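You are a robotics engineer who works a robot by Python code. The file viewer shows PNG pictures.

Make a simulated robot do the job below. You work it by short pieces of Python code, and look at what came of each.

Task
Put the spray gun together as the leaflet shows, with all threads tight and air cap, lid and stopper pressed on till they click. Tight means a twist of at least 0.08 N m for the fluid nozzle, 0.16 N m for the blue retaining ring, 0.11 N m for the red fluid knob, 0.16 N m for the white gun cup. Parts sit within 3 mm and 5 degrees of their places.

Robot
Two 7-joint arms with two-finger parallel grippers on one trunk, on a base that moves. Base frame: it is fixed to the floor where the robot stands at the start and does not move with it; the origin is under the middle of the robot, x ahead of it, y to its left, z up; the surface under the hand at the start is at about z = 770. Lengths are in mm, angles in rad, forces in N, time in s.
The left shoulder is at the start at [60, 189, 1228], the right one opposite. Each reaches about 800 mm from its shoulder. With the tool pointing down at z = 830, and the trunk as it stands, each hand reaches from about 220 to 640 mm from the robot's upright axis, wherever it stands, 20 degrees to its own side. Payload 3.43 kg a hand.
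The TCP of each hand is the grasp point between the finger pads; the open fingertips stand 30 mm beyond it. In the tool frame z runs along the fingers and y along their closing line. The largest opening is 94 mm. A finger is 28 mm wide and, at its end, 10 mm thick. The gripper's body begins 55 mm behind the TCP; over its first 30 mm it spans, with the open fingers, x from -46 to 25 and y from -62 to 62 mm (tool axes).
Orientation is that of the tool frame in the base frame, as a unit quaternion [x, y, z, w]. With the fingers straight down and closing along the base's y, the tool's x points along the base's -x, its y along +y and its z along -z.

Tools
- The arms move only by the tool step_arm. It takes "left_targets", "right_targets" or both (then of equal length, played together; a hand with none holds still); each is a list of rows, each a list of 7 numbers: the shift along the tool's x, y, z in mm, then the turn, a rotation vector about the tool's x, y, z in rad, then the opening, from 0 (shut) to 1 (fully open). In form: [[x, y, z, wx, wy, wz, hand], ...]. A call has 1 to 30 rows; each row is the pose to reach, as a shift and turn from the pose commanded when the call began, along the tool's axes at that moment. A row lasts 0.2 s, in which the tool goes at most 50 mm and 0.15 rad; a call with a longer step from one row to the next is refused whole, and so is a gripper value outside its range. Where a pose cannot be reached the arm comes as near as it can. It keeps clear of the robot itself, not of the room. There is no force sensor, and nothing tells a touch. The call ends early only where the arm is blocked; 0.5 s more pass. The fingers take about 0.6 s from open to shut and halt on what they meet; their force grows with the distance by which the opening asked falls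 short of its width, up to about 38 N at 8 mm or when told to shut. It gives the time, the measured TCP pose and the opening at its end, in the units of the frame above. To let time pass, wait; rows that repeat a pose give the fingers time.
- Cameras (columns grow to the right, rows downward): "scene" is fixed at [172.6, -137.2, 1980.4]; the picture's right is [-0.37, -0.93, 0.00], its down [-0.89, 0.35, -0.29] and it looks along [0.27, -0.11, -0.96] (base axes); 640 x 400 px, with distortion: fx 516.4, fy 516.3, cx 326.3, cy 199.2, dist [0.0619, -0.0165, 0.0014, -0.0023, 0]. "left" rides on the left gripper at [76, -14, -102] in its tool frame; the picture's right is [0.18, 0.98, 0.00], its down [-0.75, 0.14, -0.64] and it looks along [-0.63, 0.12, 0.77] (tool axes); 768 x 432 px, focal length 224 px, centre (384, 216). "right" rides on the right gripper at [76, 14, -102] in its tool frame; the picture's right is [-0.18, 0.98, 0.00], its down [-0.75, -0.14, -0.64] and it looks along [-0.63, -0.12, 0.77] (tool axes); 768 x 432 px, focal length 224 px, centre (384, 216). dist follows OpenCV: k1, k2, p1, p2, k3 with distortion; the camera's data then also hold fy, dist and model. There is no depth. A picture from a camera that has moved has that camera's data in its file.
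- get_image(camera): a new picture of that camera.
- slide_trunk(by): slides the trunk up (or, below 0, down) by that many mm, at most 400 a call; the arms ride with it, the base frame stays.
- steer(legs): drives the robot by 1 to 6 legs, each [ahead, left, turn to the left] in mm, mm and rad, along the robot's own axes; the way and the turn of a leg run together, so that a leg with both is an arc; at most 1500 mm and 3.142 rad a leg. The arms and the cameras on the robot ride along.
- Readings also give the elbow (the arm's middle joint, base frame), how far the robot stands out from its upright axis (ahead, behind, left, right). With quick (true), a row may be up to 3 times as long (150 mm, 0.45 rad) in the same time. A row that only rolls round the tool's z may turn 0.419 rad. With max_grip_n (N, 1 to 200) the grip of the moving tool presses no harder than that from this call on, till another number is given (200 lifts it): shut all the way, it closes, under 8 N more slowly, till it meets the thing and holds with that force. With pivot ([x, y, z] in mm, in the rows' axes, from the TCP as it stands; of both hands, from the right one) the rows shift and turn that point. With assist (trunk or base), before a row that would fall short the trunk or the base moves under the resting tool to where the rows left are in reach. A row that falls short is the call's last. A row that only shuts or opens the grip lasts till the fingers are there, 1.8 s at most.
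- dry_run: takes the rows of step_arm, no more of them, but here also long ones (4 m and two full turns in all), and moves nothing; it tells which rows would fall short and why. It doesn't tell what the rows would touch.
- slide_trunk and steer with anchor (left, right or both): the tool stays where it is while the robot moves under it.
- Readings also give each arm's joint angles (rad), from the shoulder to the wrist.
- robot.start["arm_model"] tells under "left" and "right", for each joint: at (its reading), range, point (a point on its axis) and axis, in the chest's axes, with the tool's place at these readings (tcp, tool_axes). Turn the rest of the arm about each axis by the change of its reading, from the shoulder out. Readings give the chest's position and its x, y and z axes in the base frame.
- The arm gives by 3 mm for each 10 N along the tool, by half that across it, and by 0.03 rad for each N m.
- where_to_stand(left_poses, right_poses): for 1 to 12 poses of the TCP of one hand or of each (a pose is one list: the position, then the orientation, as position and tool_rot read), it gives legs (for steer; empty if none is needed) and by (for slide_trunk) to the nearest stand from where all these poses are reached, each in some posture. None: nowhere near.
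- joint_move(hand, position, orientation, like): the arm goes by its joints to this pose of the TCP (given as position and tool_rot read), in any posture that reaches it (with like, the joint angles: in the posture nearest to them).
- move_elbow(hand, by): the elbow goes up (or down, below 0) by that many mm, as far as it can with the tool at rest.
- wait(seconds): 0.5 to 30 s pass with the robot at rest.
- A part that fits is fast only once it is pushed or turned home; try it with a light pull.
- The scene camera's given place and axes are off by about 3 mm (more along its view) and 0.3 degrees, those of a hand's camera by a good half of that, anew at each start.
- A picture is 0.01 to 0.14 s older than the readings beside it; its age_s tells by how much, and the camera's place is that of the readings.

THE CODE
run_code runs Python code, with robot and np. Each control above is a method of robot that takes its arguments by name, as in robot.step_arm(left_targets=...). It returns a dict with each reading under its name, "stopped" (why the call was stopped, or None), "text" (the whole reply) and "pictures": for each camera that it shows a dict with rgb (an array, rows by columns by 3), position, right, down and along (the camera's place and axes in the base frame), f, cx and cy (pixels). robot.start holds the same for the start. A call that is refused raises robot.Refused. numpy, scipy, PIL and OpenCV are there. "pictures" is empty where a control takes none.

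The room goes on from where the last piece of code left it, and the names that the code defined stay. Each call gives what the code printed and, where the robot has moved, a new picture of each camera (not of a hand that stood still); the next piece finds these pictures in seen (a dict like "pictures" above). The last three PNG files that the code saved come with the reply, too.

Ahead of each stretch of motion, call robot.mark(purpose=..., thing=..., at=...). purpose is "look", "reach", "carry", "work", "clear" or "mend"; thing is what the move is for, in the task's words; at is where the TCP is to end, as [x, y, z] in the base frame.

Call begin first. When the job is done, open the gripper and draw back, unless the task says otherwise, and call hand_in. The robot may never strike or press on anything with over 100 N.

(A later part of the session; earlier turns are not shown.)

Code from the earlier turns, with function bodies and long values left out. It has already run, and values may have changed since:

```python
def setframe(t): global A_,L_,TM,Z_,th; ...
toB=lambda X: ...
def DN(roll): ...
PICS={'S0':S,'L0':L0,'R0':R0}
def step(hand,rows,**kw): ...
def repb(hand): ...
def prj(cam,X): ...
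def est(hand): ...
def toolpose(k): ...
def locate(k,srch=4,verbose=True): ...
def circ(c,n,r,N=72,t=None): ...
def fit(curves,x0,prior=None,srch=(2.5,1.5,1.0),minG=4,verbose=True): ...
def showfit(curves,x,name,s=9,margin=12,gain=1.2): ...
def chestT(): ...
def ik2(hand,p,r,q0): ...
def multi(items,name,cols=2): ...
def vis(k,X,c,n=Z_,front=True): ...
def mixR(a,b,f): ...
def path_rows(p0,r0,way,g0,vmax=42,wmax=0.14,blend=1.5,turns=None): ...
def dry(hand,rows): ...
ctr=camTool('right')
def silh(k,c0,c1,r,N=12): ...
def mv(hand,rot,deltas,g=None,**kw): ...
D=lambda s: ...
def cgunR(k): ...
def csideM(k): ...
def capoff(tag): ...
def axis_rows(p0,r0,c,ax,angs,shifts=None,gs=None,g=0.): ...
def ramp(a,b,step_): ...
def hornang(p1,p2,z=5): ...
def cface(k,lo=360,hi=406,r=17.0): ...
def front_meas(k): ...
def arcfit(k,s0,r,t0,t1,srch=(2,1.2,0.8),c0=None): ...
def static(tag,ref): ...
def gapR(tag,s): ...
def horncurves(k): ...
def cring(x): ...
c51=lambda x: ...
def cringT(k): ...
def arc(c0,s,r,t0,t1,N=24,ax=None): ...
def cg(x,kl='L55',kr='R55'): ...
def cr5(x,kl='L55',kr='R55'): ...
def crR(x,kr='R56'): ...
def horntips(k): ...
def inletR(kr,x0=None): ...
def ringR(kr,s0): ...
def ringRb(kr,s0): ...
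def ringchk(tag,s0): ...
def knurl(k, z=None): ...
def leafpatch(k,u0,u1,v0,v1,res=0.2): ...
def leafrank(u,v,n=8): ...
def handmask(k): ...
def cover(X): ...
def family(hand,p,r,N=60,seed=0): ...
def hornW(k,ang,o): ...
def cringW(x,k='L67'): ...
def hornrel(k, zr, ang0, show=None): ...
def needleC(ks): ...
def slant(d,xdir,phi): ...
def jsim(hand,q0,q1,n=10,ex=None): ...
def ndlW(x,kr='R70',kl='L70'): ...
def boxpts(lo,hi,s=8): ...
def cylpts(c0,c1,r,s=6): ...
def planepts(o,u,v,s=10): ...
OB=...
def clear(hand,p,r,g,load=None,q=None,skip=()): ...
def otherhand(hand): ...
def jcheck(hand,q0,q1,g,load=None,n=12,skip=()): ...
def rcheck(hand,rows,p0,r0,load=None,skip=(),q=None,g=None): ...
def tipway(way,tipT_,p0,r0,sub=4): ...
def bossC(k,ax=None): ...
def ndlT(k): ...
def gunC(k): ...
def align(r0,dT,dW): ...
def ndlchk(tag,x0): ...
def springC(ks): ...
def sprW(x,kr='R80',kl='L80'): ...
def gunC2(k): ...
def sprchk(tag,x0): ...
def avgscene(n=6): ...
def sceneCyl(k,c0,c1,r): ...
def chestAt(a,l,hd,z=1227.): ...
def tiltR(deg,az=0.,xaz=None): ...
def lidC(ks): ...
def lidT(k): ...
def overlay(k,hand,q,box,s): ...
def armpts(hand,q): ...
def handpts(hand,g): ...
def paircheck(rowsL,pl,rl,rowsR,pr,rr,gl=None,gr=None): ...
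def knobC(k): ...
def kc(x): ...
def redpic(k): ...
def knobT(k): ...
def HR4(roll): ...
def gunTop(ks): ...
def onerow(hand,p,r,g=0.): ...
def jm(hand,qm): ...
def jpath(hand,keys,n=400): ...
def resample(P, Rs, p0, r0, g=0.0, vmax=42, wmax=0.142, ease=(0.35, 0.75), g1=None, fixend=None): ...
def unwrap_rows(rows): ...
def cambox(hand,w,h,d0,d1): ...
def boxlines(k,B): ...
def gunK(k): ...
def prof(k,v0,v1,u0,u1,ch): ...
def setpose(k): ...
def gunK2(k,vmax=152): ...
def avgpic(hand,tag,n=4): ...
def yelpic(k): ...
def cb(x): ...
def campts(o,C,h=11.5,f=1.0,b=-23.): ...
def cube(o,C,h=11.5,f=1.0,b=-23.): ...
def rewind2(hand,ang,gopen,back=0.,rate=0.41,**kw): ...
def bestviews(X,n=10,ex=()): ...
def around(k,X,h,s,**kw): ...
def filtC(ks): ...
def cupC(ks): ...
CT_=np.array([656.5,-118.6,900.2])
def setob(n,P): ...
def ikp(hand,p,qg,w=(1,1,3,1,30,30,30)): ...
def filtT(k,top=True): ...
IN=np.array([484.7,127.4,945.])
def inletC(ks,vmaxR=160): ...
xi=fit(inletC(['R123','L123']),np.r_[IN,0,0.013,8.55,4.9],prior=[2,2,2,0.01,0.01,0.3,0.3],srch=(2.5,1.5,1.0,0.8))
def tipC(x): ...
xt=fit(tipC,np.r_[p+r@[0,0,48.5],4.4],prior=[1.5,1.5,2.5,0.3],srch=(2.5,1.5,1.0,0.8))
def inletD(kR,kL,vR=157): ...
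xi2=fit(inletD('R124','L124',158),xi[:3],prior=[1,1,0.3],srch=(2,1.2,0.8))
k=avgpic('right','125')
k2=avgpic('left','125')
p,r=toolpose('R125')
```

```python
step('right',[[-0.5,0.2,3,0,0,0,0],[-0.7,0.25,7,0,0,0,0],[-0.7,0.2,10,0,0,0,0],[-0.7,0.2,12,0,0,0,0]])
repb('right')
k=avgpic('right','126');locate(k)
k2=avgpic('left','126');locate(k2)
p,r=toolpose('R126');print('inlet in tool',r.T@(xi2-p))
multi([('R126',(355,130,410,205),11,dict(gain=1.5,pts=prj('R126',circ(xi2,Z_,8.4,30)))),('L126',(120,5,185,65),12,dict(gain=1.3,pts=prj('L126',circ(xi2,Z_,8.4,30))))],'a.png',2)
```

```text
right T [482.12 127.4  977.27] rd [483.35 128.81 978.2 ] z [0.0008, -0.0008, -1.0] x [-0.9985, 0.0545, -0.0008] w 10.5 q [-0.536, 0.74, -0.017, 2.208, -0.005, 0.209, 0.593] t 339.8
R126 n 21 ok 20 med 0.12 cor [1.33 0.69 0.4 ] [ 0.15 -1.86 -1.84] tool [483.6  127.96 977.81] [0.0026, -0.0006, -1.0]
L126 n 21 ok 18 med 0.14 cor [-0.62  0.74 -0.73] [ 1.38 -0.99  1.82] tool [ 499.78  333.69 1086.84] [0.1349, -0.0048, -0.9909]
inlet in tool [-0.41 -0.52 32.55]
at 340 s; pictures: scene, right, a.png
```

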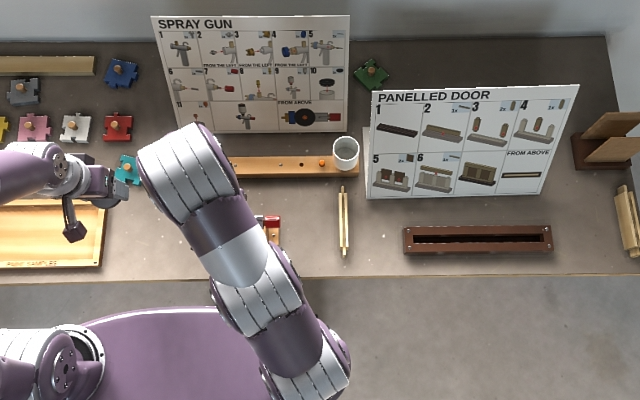

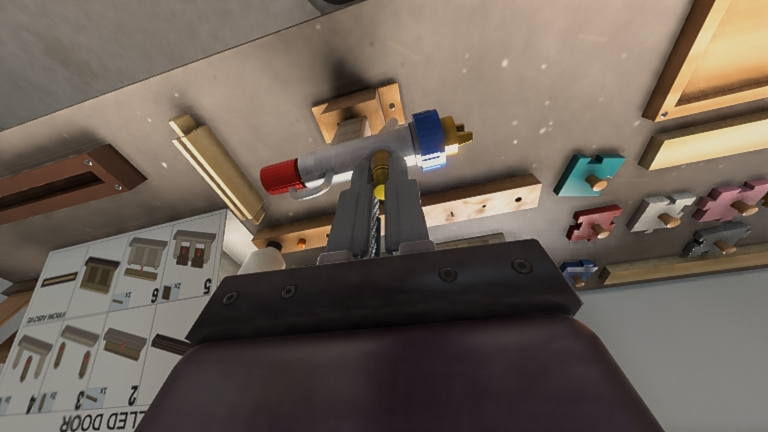

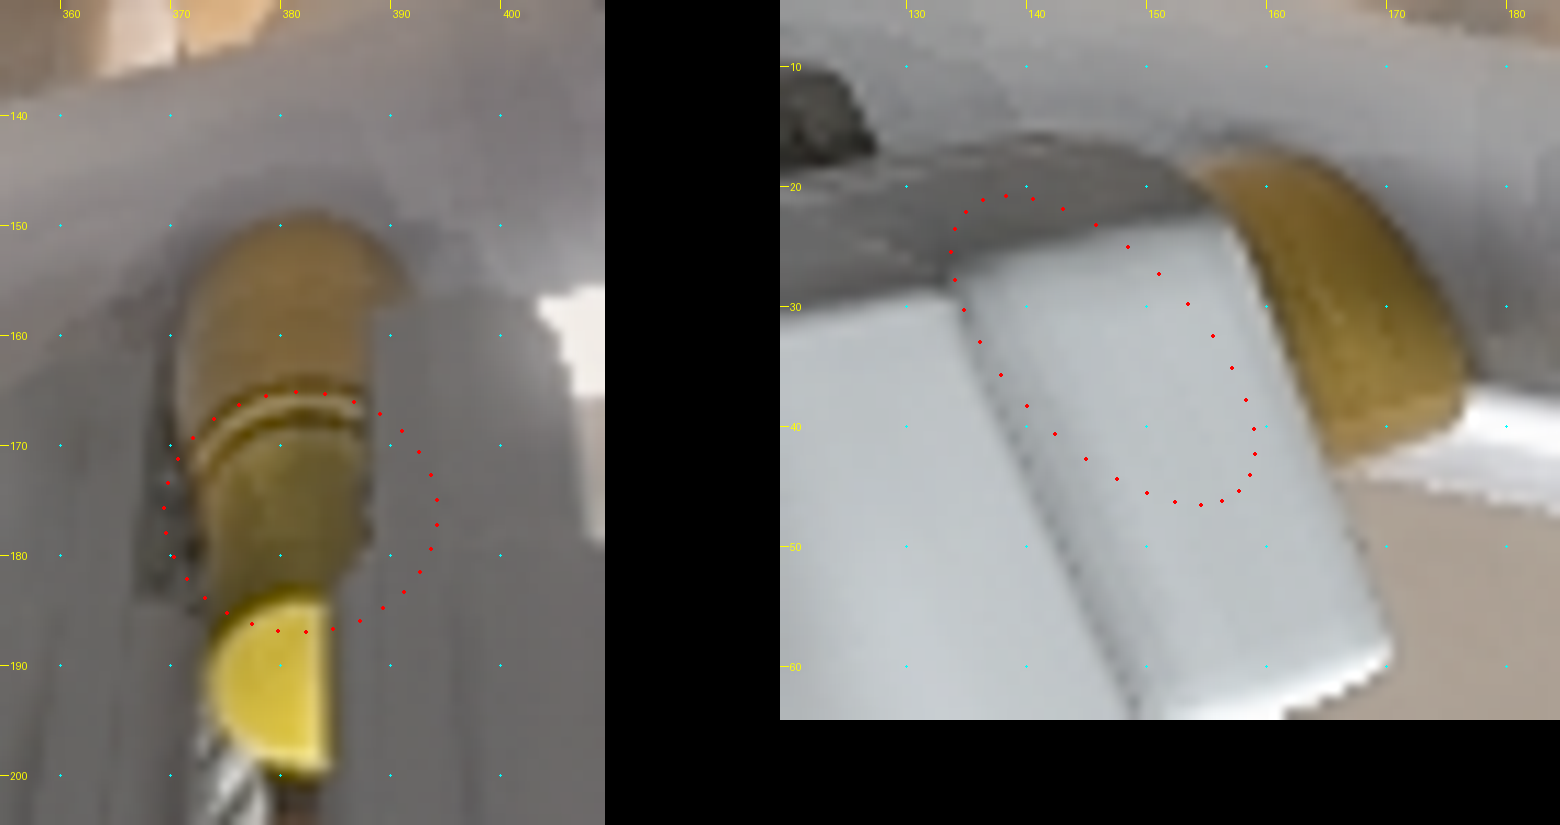

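```python
p,r=est('right')
robot.mark(purpose='work',thing='yellow filter',at=list(map(float,toB(p-[0,0,0.5]))))
step('right',[[0,0,2.2,0,0,0,0]])
repb('right')
k=avgpic('right','127');locate(k)
p,r=toolpose('R127');print('inlet in tool',r.T@(xi2-p))
multi([('R126',(360,140,405,205),13,dict(gain=1.5)),('R127',(360,140,405,205),13,dict(gain=1.5))],'a.png',2)
```

```text
right T [482.67 128.25 976.47] rd [484.19 129.98 979.  ] z [0.0008, -0.0005, -1.0] x [-0.9984, 0.0565, -0.0008] w 10.5 q [-0.536, 0.744, -0.019, 2.203, -0.007, 0.213, 0.597] t 340.2
R127 n 21 ok 20 med 0.1 cor [1.37 0.18 1.11] [-0.99 -1.96 -0.59] tool [484.23 128.28 977.74] [0.0027, -0.0015, -1.0]
inlet in tool [ 0.2  -0.85 32.49]
at 340 s; pictures: scene, a.png
```

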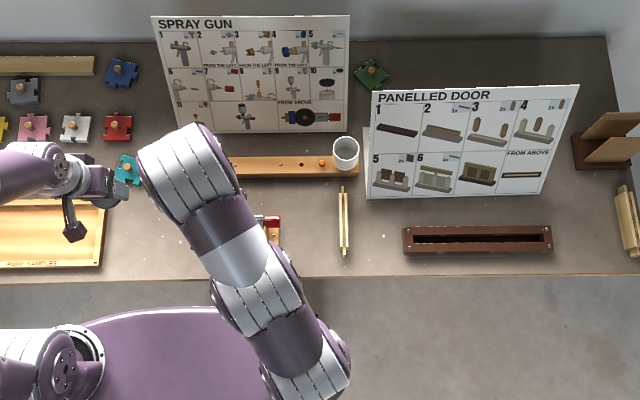

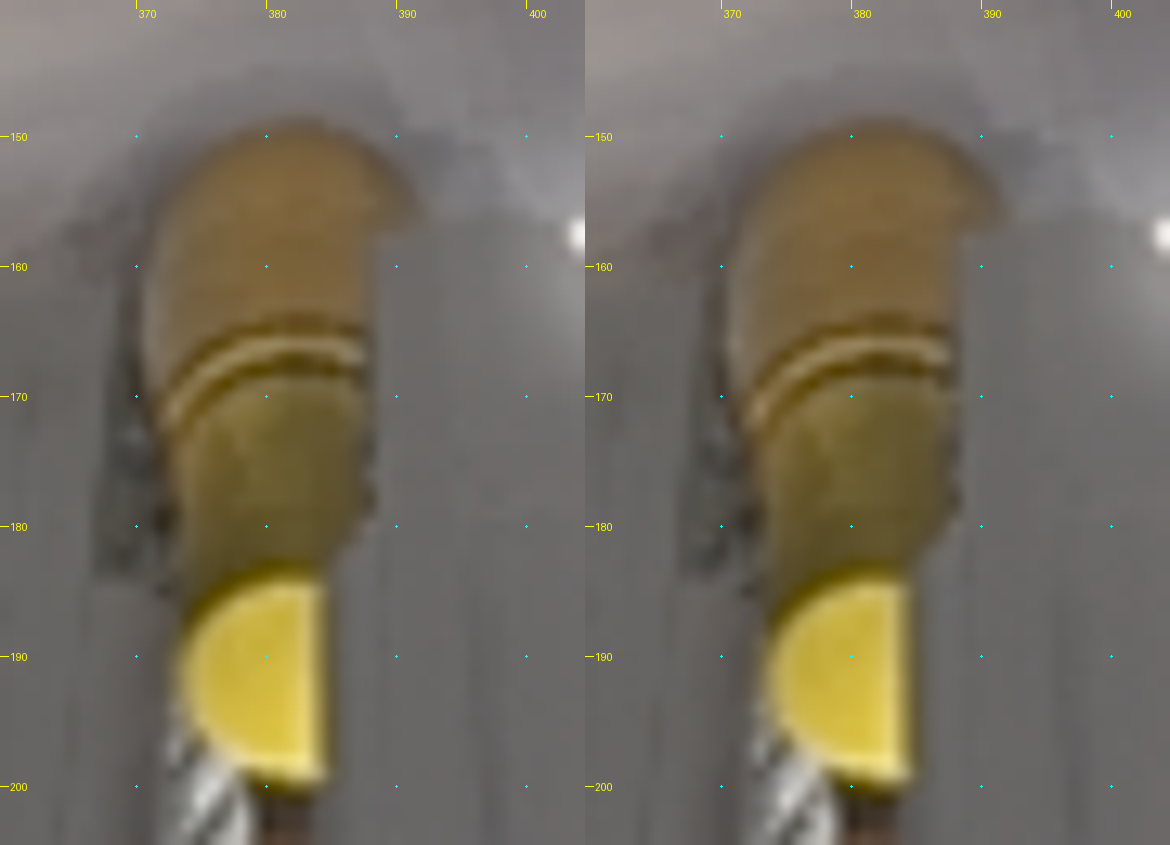

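```python
P=OB['leafD'];print(P.min(0),P.max(0))
e=P[P[:,1]>-190]
multi([('S119',(330,80,420,210),6.5,dict(gain=1.0,pts=prj('S119',e))),('L111',(0,40,160,200),5,dict(gain=1.0,pts=prj('L111',e)))],'a.png',2)
multi([('R123',(120,180,330,432),4,dict(gain=1.2,pts=prj('R123',e)))],'b.png',1)
Pc=CT_-[0,0,2]
for ro in np.arange(-2.4,2.5,0.3):
    q,e1,e2=ik2('right',Pc,DN(ro),np.array([-0.2,1.2,-0.1,1.5,0,0.45,ro]))
    print(round(ro,1),np.round(q,2),clear('right',Pc,DN(ro),0.8,None,q,skip=('cup',)),clear('right',Pc+[0,0,40],DN(ro),0.8,None,None,skip=('cup',))[:1])
```

```text
[ 578. -597.  772.] [ 772. -157. 1037.]
-2.4 [ 0.17  1.21 -0.1   1.54  0.    0.5  -2.58] [(1, 'leafD'), (58, 'stop'), (59, 'stile')] [(2, 'leafD')]
-2.1 [ 0.17  1.21 -0.1   1.54  0.    0.5  -2.28] [(1, 'leafD'), (55, 'stile'), (63, 'stop')] [(11, 'leafD')]
-1.8 [ 0.17  1.21 -0.1   1.54  0.    0.5  -1.97] [(15, 'leafD'), (54, 'stile'), (68, 'rack')] [(30, 'leafD')]
-1.5 [ 0.17  1.21 -0.1   1.54  0.    0.5  -1.67] [(16, 'leafD'), (54, 'stile'), (68, 'rack')] [(16, 'leafD')]
-1.2 [ 0.17  1.21 -0.1   1.54  0.    0.5  -1.37] [(4, 'leafD'), (54, 'stile'), (66, 'stop')] [(7, 'leafD')]
-0.9 [ 0.17  1.21 -0.1   1.54  0.    0.5  -1.07] [(3, 'leafD'), (55, 'stile'), (61, 'stop')] [(4, 'leafD')]
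-0.6 [ 0.17  1.21 -0.1   1.54  0.    0.5  -0.77] [(1, 'leafD'), (57, 'stop'), (59, 'stile')] [(2, 'leafD')]
-0.3 [ 0.17  1.21 -0.1   1.54  0.    0.5  -0.47] [(2, 'leafD'), (56, 'stop'), (65, 'stile')] [(2, 'leafD')]
-0.0 [ 0.17  1.21 -0.1   1.54  0.    0.5  -0.17] [(2, 'leafD'), (56, 'stop'), (67, 'rack')] [(2, 'leafD')]
0.3 [ 0.17  1.21 -0.1   1.54  0.    0.5   0.13] [(3, 'leafD'), (56, 'stop'), (67, 'rack')] [(2, 'leafD')]
0.6 [ 0.17  1.21 -0.1   1.54  0.    0.5   0.42] [(1, 'leafD'), (57, 'stop'), (62, 'stile')] [(13, 'leafD')]
0.9 [ 0.17  1.21 -0.1   1.54  0.    0.5   0.72] [(7, 'leafD'), (57, 'stile'), (60, 'stop')] [(20, 'leafD')]
1.2 [ 0.17  1.21 -0.1   1.54  0.    0.5   1.02] [(7, 'leafD'), (54, 'stile'), (66, 'stop')] [(18, 'leafD')]
1.5 [ 0.17  1.21 -0.1   1.54  0.    0.5   1.32] [(6, 'leafD'), (54, 'stile'), (68, 'rack')] [(23, 'leafD')]
1.8 [ 0.17  1.21 -0.1   1.54  0.    0.5   1.62] [(8, 'leafD'), (54, 'stile'), (68, 'rack')] [(8, 'leafD')]
2.1 [ 0.17  1.21 -0.1   1.54  0.    0.5   1.92] [(3, 'leafD'), (54, 'stile'), (63, 'stop')] [(8, 'leafD')]
2.4 [ 0.17  1.21 -0.1   1.54  0.    0.5   2.22] [(2, 'leafD'), (56, 'stile'), (59, 'stop')] [(4, 'leafD')]
at 340 s; pictures: a.png, b.png
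```

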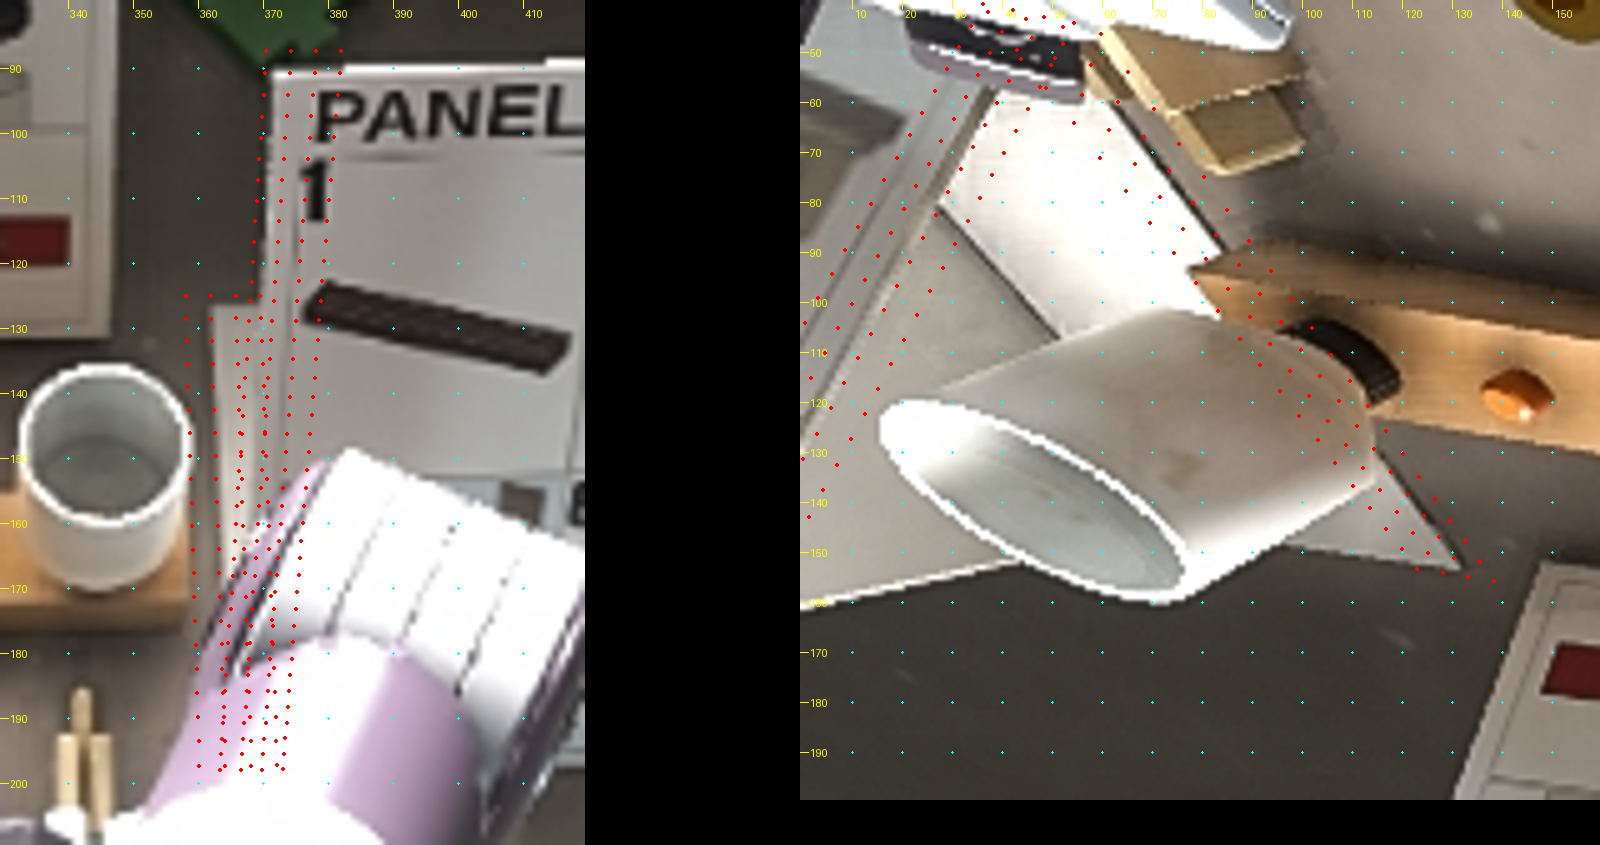

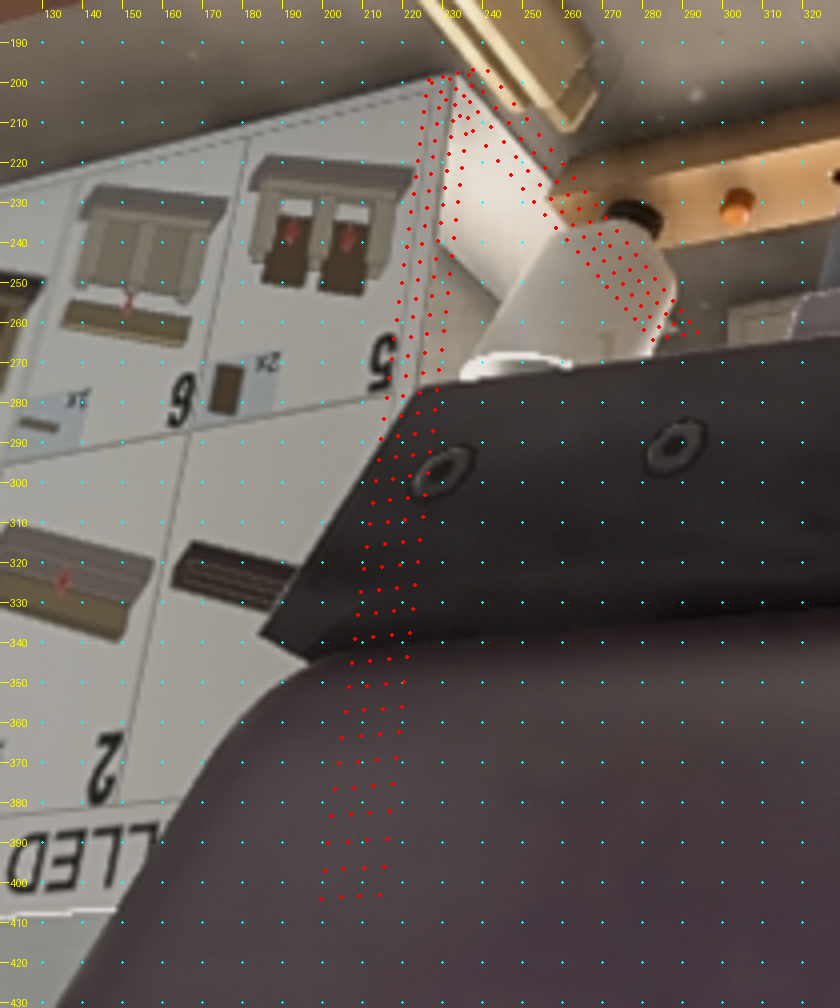

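```python
setob('filt',cylpts([484.1,127.5,963.5],[484.1,127.5,945],5.5,2))
p0,r0=est('right');rC=DN(-1.68);Pcp=CT_+[0,0,47]
way=[(p0+[0,0,30],mixR(r0,rC,0.02),0.3,20),(p0+[35,-50,48],mixR(r0,rC,0.3),0.5),(Pcp+[-22,30,35],mixR(r0,rC,0.92),0.8),(Pcp,rC,0.84,25)]
rows=path_rows(p0,r0,way,0.24)
otherhand('left')
rcheck('right',rows,p0,r0)
dry('right',rows)
```

```text
0 [483. 129. 984.] [-0.53  0.73 -0.02  2.2   0.    0.23  0.58]  [(5, 'filt'), (9, 'gun'), (57, 'boss')]
1 [ 484.  128. 1000.] [-0.53  0.68 -0.02  2.21  0.    0.27  0.55]  [(11, 'filt'), (25, 'gun'), (66, 'boss')]
2 [ 490.  120. 1011.] [-0.5   0.65 -0.02  2.21  0.    0.31  0.43]  [(19, 'filt'), (36, 'gun'), (69, 'boss')]
3 [ 499.  107. 1016.] [-0.45  0.64 -0.02  2.2   0.    0.33  0.25]  [(23, 'filt'), (41, 'gun'), (68, 'boss')]
4 [ 509.   93. 1021.] [-0.4   0.63 -0.02  2.19  0.    0.35  0.07]  [(29, 'filt'), (46, 'gun'), (73, 'boss')]
5 [ 519.   78. 1024.] [-0.35  0.62 -0.02  2.17  0.    0.37 -0.12]  [(38, 'filt'), (49, 'gun'), (80, 'boss')]
6 [ 533.   58. 1020.] [-0.28  0.65 -0.02  2.14  0.    0.38 -0.32]  [(47, 'gun'), (52, 'filt'), (74, 'boss')]
7 [ 547.   38. 1015.] [-0.22  0.68 -0.03  2.11  0.    0.39 -0.52]  [(47, 'gun'), (70, 'boss'), (70, 'filt')]
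8 [ 562.   17. 1010.] [-0.15  0.71 -0.03  2.06  0.    0.4  -0.72]  [(58, 'gun'), (69, 'boss'), (90, 'filt')]
9 [ 576.   -4. 1004.] [-0.09  0.74 -0.03  2.01  0.    0.42 -0.91]  [(73, 'boss'), (75, 'gun'), (101, 'cup')]
10 [590. -25. 999.] [-0.04  0.78 -0.03  1.95  0.    0.44 -1.1 ]  [(81, 'cup'), (85, 'boss'), (93, 'gun')]
11 [605. -46. 993.] [ 0.01  0.82 -0.03  1.88  0.    0.47 -1.28]  [(67, 'cup'), (98, 'boss'), (102, 'leafD')]
12 [619. -66. 988.] [ 0.06  0.86 -0.03  1.81  0.    0.5  -1.47]  [(59, 'cup'), (80, 'leafD'), (116, 'boss')]
13 [633. -86. 981.] [ 0.11  0.91 -0.03  1.73  0.    0.54 -1.63]  [(52, 'cup'), (62, 'leafD'), (136, 'stile')]
14 [ 644. -102.  967.] [ 0.14  0.97 -0.03  1.65  0.    0.55 -1.74]  [(38, 'cup'), (43, 'leafD'), (123, 'stile')]
15 [ 653. -114.  952.] [ 0.16  1.03 -0.03  1.59  0.    0.56 -1.83]  [(24, 'cup'), (29, 'leafD'), (108, 'stile')]
16 [ 657. -119.  947.] [ 0.17  1.05 -0.03  1.56  0.    0.57 -1.85]  [(20, 'cup'), (26, 'leafD'), (103, 'stile')]
17 rows: every row is in reach
at 340 s; pictures: scene
```

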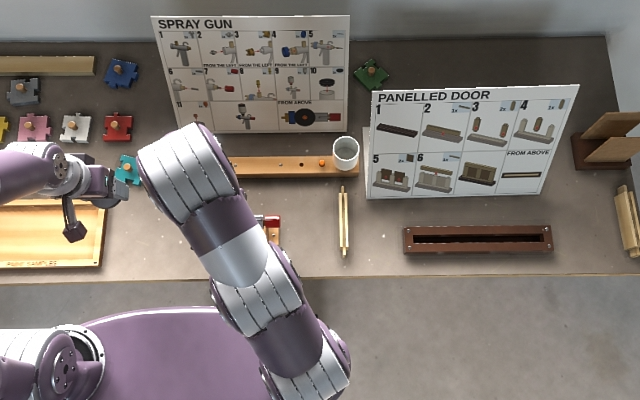

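```python
robot.mark(purpose='clear',thing='yellow filter',at=list(map(float,toB(p0+[0,0,30]))))
step('right',[[0,0,-2.0,0,0,0,0],[0,0,-2.0,0,0,0,0.24]])
robot.mark(purpose='reach',thing='white gun cup',at=list(map(float,toB(CT_-[0,0,2]))))
step('right',rows)
CH=chestT();repb('right')
k=avgpic('right','128');locate(k)
k2=avgpic('left','128');locate(k2)
PICS['S128']=avgscene(4)
multi([('R128',(300,80,470,230),5.5,dict(gain=1.1)),('L128',(100,0,200,70),9,dict(gain=1.2))],'a.png',2)
```

```text
right T [ 656.66 -120.21  947.91] rd [ 658.08 -119.07  948.3 ] z [0.0015, -0.0038, -1.0] x [0.1131, -0.9936, 0.0039] w 78.4 q [0.168, 1.07, -0.098, 1.604, -0.003, 0.564, -1.848] t 344.9
R128 n 6 ok 5 med 0.15 cor [0.8  0.84 0.21] [ 0.73  0.27 -3.03] tool [ 657.66 -119.31  948.18] [0.0012, -0.0031, -1.0]
L128 n 20 ok 19 med 0.19 cor [-0.47  0.75 -0.58] [ 1.37 -0.49  0.09] tool [ 499.64  332.95 1086.65] [0.1355, -0.0044, -0.9908]
at 345 s; pictures: scene, right, a.png
```

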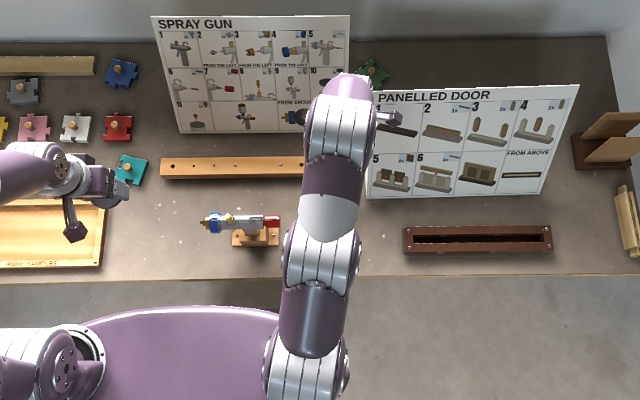

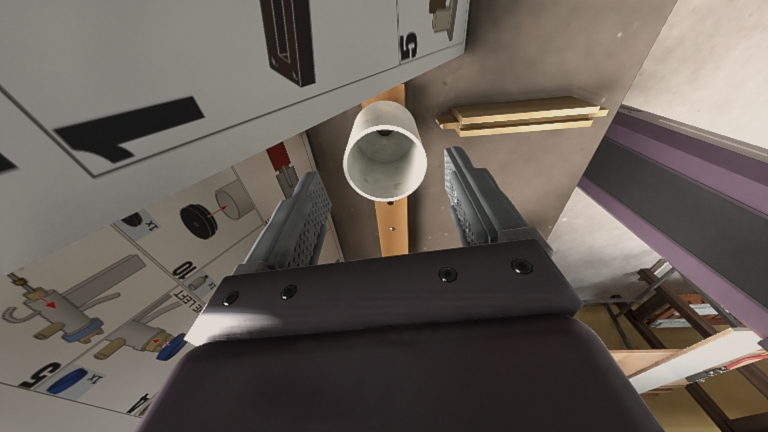

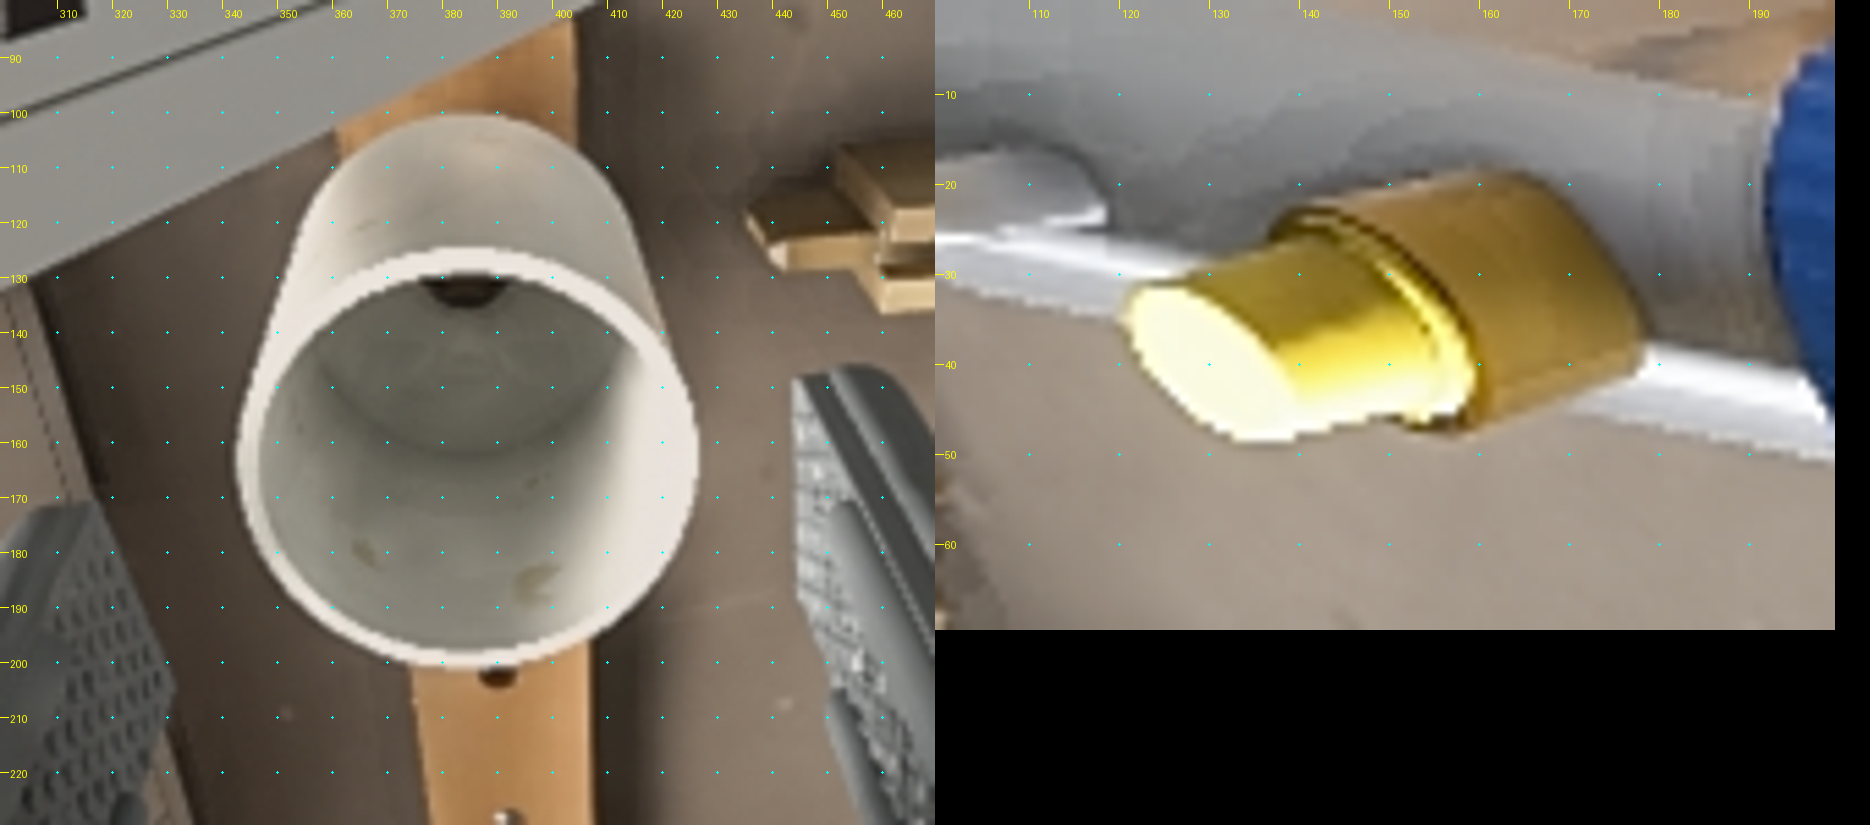

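```python
def cupW(ks):
    def c(x):
        o=np.array(x[:3]);out=[];ax=np.array([x[6],x[7],1]);ax/=np.linalg.norm(ax)
        for k in ks:
            X0=circ(o,ax,x[3],90);c1=o-ax*x[5];X2=circ(c1,ax,x[3],72)
            if k[0]=='R':
                out+=[(k,None,X0),(k,None,circ(o,ax,x[4],90),prj(k,circ(o,ax,x[4],90))[:,0]<405),(k,None,X2,vis(k,X2,c1,ax))]+[(k,None,X) for X in silh(k,o-ax*6,o-ax*55,x[3],14)]
            elif k[0]=='L':
                out+=[(k,None,X0,~vis(k,X0,o,ax))]+[(k,None,X) for X in silh(k,o-ax*6,o-ax*55,x[3],14)]
            else: out+=[(k,None,X0,~vis(k,X0,o,ax))]
        return out
    return c
xc=fit(cupW(['R128']),[656.5,-118.6,900.2,30,27.3,66,0,0],prior=[3,3,0.5,1,1,6,0.02,0.02],srch=(3,2,1.2,0.8))
xc2=fit(cupW(['R128','L111','S119']),xc,prior=[3,3,3,1,1,6,0.02,0.02],srch=(2,1.2,0.8))
showfit(cupW(['R128','L111']),xc2,'a.png',s=7)
p,r=toolpose('R128');print(r.T@(xc2[:3]-p),r.T@[-xc2[6],-xc2[7],-1])
```

```text
fit [ 656.47 -117.49  900.24   30.48   27.58   63.93   -0.      0.  ] n [85, 61, 27, 14, 14] rms px 0.12 sd [0.04 0.26 0.5  0.11 0.1  0.7  0.   0.  ]
fit [ 656.5  -118.2   901.65   30.22   27.27   64.1    -0.     -0.  ] n [85, 62, 27, 14, 14, 45, 14, 12, 47] rms px 0.25 sd [0.03 0.06 0.1  0.03 0.05 0.67 0.   0.  ]
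[-1.38  1.07 46.53] [-0.01 -0.    1.  ]
at 345 s; pictures: a.png
```

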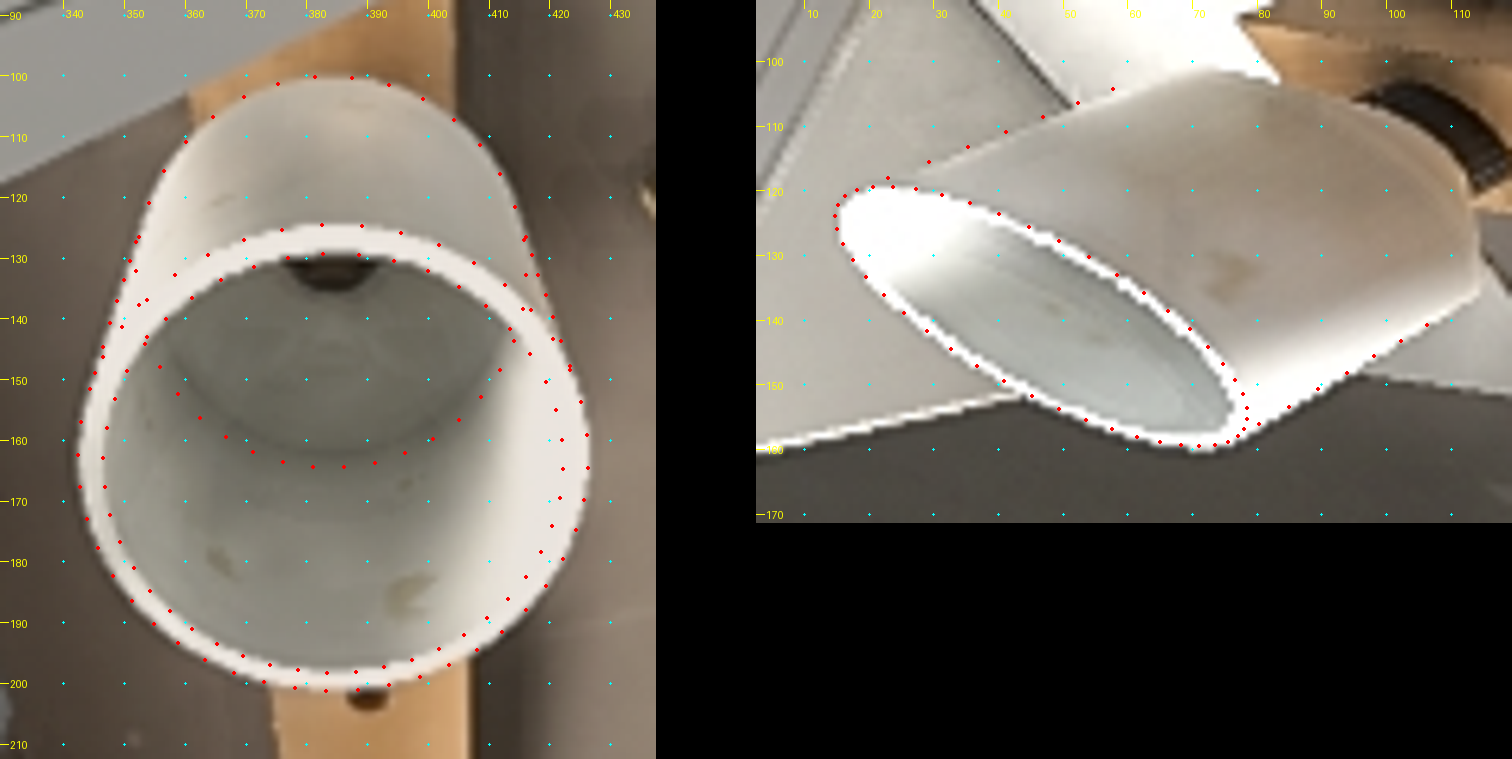

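```python
CT_=xc2[:3].copy()
p,r=toolpose('R128')
rows=path_rows(p,r,[(CT_+[0,0,25],rC,0.8,22),(CT_+[0,0,-2],rC,0.74,18)],0.84)
print(np.round(rows,3))
step('right',rows,max_grip_n=16)
repb('right')
k=avgpic('right','129');locate(k)
p,r=toolpose(k);print(r.T@(CT_-p))
x=fit(cupW(['R129']),xc2,prior=[3,3,0.2,0.2,0.2,0.5,0.003,0.003],srch=(3,2,1.2,0.8));print(r.T@(x[:3]-p),r.T@[-x[6],-x[7],-1])
showfit(cupW(['R129']),x,'a.png',s=6)
```

```text
[[-0.44  0.35  7.24 -0.   -0.    0.    0.83]
 [-1.22  0.97 25.88 -0.   -0.    0.    0.79]
 [-1.37  1.07 42.58 -0.   -0.    0.    0.75]
 [-1.39  1.08 48.52 -0.   -0.    0.    0.74]]
right T [ 655.89 -118.78  898.52] rd [ 655.45 -118.36  899.1 ] z [-0.0013, -0.0022, -1.0] x [0.1116, -0.9937, 0.0021] w 69.0 q [0.166, 1.178, -0.063, 1.536, -0.002, 0.49, -1.85] t 346.6
R129 n 2 ok 2 med 0.32 cor [0.14 0.35 0.  ] [ 0.74 -0.66 -1.55] tool [ 656.22 -118.36  898.59] [-0.0006, -0.0015, -1.0]
[-0.13 -0.29 -3.06]
fit [ 656.68 -118.2   901.66   30.17   27.4    64.03    0.     -0.  ] n [86, 58, 16, 11, 14] rms px 0.17 sd [0.03 0.15 0.18 0.06 0.06 0.33 0.   0.  ]
[-0.11 -0.47 -3.07] [-0. -0.  1.]
at 347 s; pictures: scene, right, a.png
```

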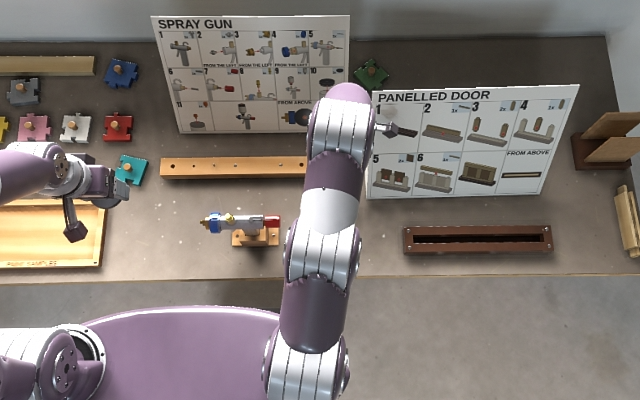

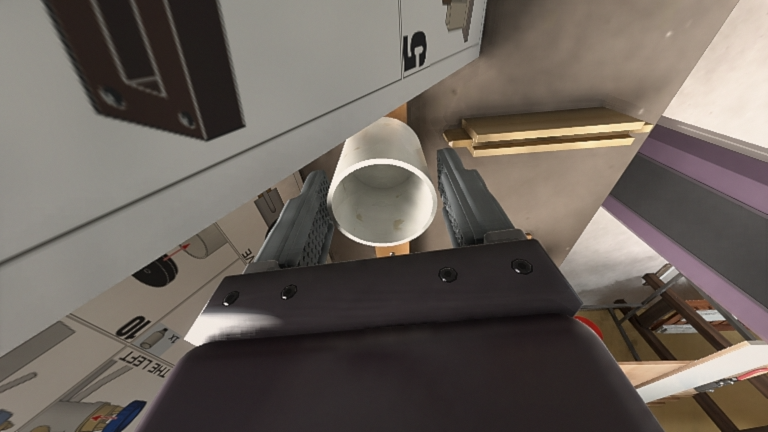

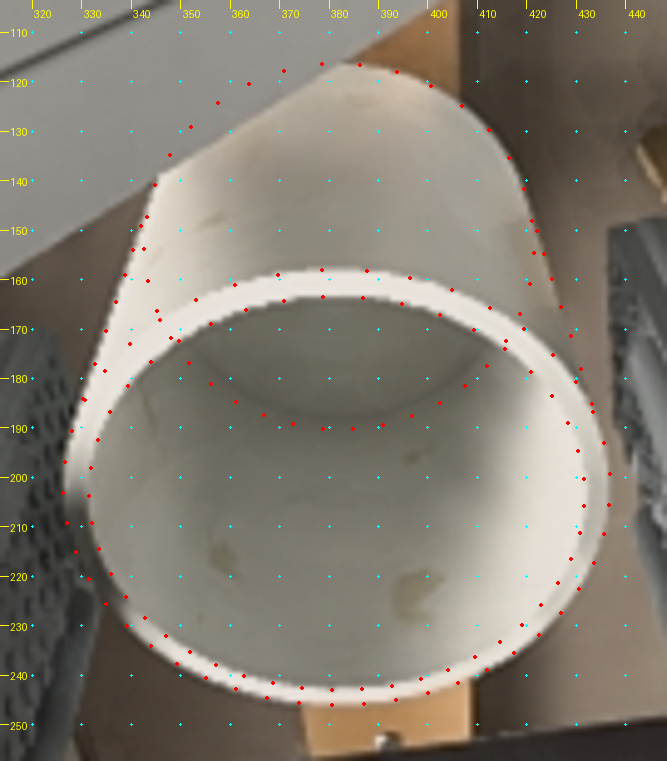

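```python
step('right',[[0,0,0,0,0,0,0.0]])
repb('right')
p,r=est('right')
robot.mark(purpose='carry',thing='white gun cup',at=list(map(float,toB([484.2,127.5,1035]))))
step('right',[[0,0,-4,0,0,0,0],[0,0,-13,0,0,0,0],[0,0,-27,0,0,0,0],[0,0,-38,0,0,0,0]])
repb('right')
k=avgpic('right','130');locate(k)
k2=avgpic('left','130');locate(k2)
def cupT(k):
    def c(x):
        o=np.array(x[:3]);ax=np.array([x[3],x[4],1]);ax/=np.linalg.norm(ax)
        X0=circ(o,ax,30.17,90);X1=circ(o,ax,27.4,90);c1=o+ax*64;X2=circ(c1,ax,30.1,72)
        u0,v0=prj(ctr,X0).T;u1,v1=prj(ctr,X1).T;u2,v2=prj(ctr,X2).T
        return [(k,ctr,X0,np.abs(u0-381)<42),(k,ctr,X1,np.abs(u1-381)<36),(k,ctr,X2,v2<v2.min()+22)]
    return c
xC=fit(cupT(k),[0,0,-3,0,0],prior=[2,2,1,0.02,0.02],srch=(3,2,1.2,0.8))
showfit(cupT(k),xC,'a.png',s=6)
multi([('L130',(0,80,150,200),8,dict(gain=1.2))],'b.png',1)
```

```text
right T [ 655.85 -118.67  898.54] rd [ 655.41 -118.27  899.1 ] z [-0.0035, -0.0018, -1.0] x [0.1116, -0.9938, 0.0014] w 59.7 q [0.166, 1.178, -0.065, 1.534, -0.002, 0.494, -1.85] t 347.3
right T [ 655.08 -119.02  936.07] rd [ 655.29 -117.67  937.  ] z [-0.005, -0.0001, -1.0] x [0.1126, -0.9936, -0.0005] w 59.5 q [0.168, 1.084, -0.073, 1.585, -0.002, 0.548, -1.85] t 348.6
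R130 n 3 ok 3 med 0.11 cor [0.39 0.7  0.46] [-0.09 -0.62 -1.69] tool [ 655.66 -118.34  936.53] [-0.0044, -0.0002, -1.0]
L130 n 20 ok 19 med 0.18 cor [-0.43  0.71 -0.61] [ 1.26 -0.48  0.02] tool [ 499.82  332.79 1086.61] [0.1353, -0.0043, -0.9908]
fit [ 0.37  0.23 -3.24 -0.   -0.01] n [45, 46, 24] rms px 0.12 sd [0.05 0.05 0.07 0.   0.  ]
at 349 s; pictures: scene, right, a.png, b.png
```

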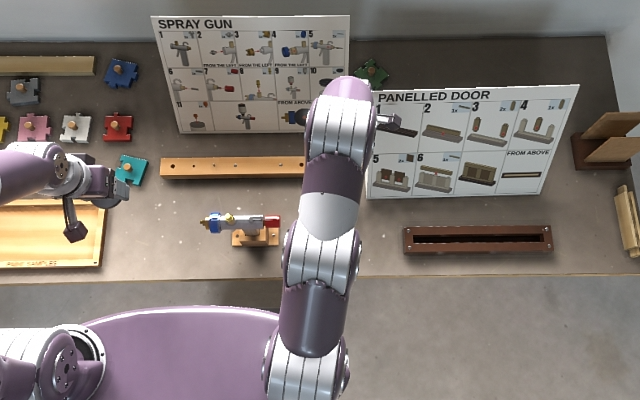

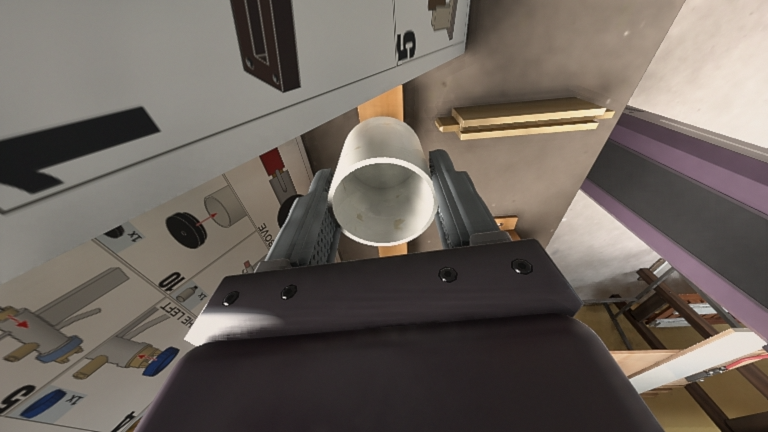

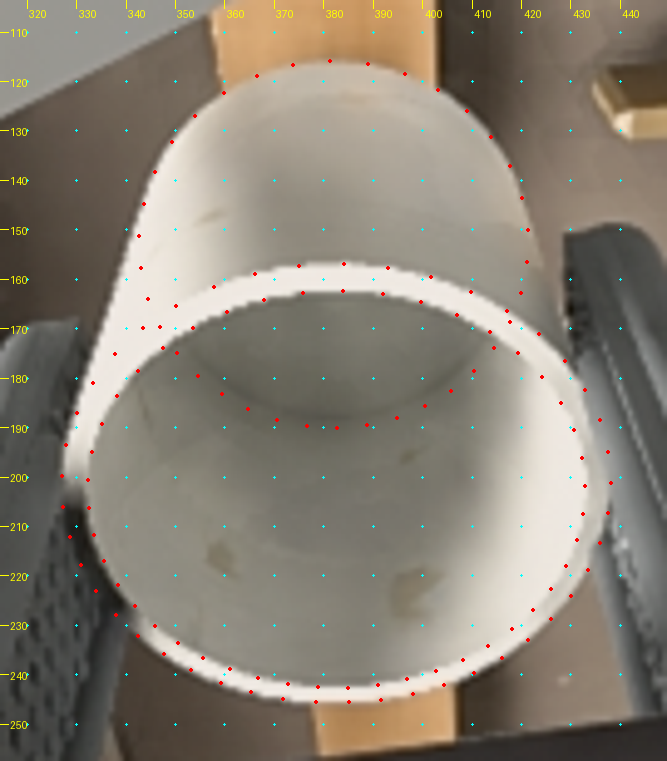

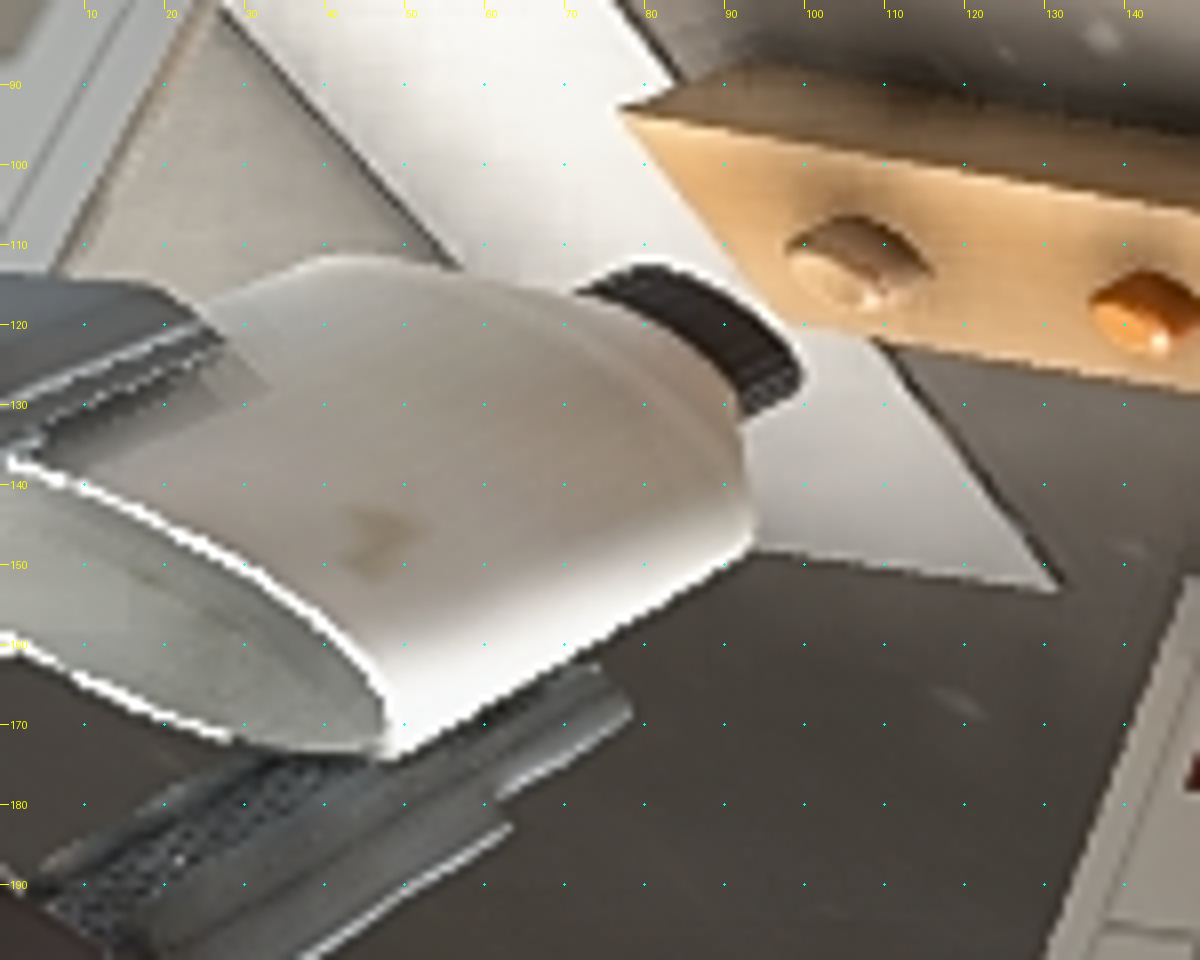

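```python
print(np.round(xC,4).tolist())
p,r=toolpose('R130')
ax=r@np.array([xC[3],xC[4],1]);top=p+r@xC[:3]
def colC(x):
    out=[]
    for k,t,a in (('L130',top,ax),('L111',CT_,-Z_)):
        c=t+a*x[0]+[x[2],x[3],0];X=circ(c,a,x[1],48);out.append((k,None,X,vis(k,X,c,a)))
        out+=[(k,None,X_) for X_ in silh(k,c-a*0.5,c-a*5,x[1],5)]
    return out
xcol=fit(colC,[100,13,0,0],prior=[3,2,1,0.5],srch=(3,2,1.2,0.8))
showfit(colC,xcol,'a.png',s=14)
loadC=np.vstack([cylpts([0,0,-3],[0,0,61],30,6),cylpts([0,0,61],[0,0,75],22,6),cylpts([0,0,75],[0,0,98],13,5)])
p0,r0=est('right');rS=DN(-3.14)
IN=np.array([484.4,127.6,945.2])
Ps=IN+[0,0,18.5+8+97.5]
way=[(p0+[-20,25,70],mixR(r0,rS,0.08),0.,30),(np.array([545,45,1085]),mixR(r0,rS,0.62),0.),(Ps+[0,0,16],rS,0.,30),(Ps,rS,0.,14)]
rows=path_rows(p0,r0,way,0.)
otherhand('left')
rcheck('right',rows,p0,r0,loadC,skip=('cup',),g=0.64)
dry('right',rows)
```

```text
[0.3727, 0.2307, -3.2399, -0.0033, -0.0095]
fit [99.36 13.19  0.76  0.37] n [23, 5, 5, 23, 5, 5] rms px 0.16 sd [0.53 0.08 0.36 0.64]
0 [ 653. -115.  945.] [ 0.16  1.06 -0.07  1.6  -0.    0.56 -1.86]  [(20, 'leafD'), (45, 'rack'), (47, 'stop')]
1 [ 646. -106.  970.] [ 0.15  0.99 -0.07  1.66 -0.    0.57 -1.89]  [(30, 'leafD'), (64, 'stop'), (65, 'stile')]
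2 [638. -96. 996.] [ 0.13  0.91 -0.07  1.72 -0.    0.59 -1.92]  [(47, 'leafD'), (86, 'stile'), (87, 'stop')]
3 [ 625.  -78. 1015.] [ 0.09  0.83 -0.07  1.8  -0.    0.59 -1.98]  [(72, 'leafD'), (104, 'stile'), (105, 'stop')]
4 [ 609.  -54. 1029.] [ 0.03  0.76 -0.07  1.88  0.    0.57 -2.06]  [(104, 'leafD'), (121, 'boss'), (122, 'stile')]
5 [ 594.  -29. 1043.] [-0.03  0.7  -0.07  1.95  0.    0.57 -2.14]  [(103, 'boss'), (115, 'gun'), (132, 'leafD')]
6 [ 578.   -5. 1057.] [-0.09  0.63 -0.07  2.02  0.    0.57 -2.21]  [(86, 'boss'), (96, 'gun'), (131, 'filt')]
7 [ 562.   19. 1070.] [-0.16  0.57 -0.07  2.07  0.    0.58 -2.28]  [(77, 'gun'), (78, 'boss'), (108, 'filt')]
8 [ 546.   43. 1082.] [-0.23  0.52 -0.07  2.11  0.    0.59 -2.35]  [(61, 'gun'), (77, 'boss'), (89, 'filt')]
9 [ 531.   64. 1085.] [-0.3   0.5  -0.07  2.14  0.    0.58 -2.42]  [(51, 'gun'), (65, 'filt'), (73, 'boss')]
10 [ 516.   85. 1085.] [-0.37  0.48 -0.07  2.17  0.    0.56 -2.48]  [(42, 'filt'), (44, 'gun'), (71, 'boss')]
11 [ 501.  105. 1085.] [-0.45  0.47 -0.07  2.2   0.    0.55 -2.55]  [(25, 'filt'), (41, 'gun'), (74, 'boss')]
12 [ 488.  123. 1083.] [-0.51  0.46 -0.07  2.21  0.    0.54 -2.6 ]  [(22, 'filt'), (39, 'gun'), (80, 'boss')]
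13 [ 484.  128. 1074.] [-0.53  0.49 -0.07  2.22  0.    0.5  -2.62]  [(12, 'filt'), (30, 'gun'), (76, 'boss')]
14 [ 484.  128. 1069.] [-0.53  0.5  -0.07  2.22  0.    0.49 -2.62]  [(8, 'filt'), (25, 'gun'), (73, 'boss')]
15 rows: every row is in reach
at 349 s; pictures: scene, a.png
```

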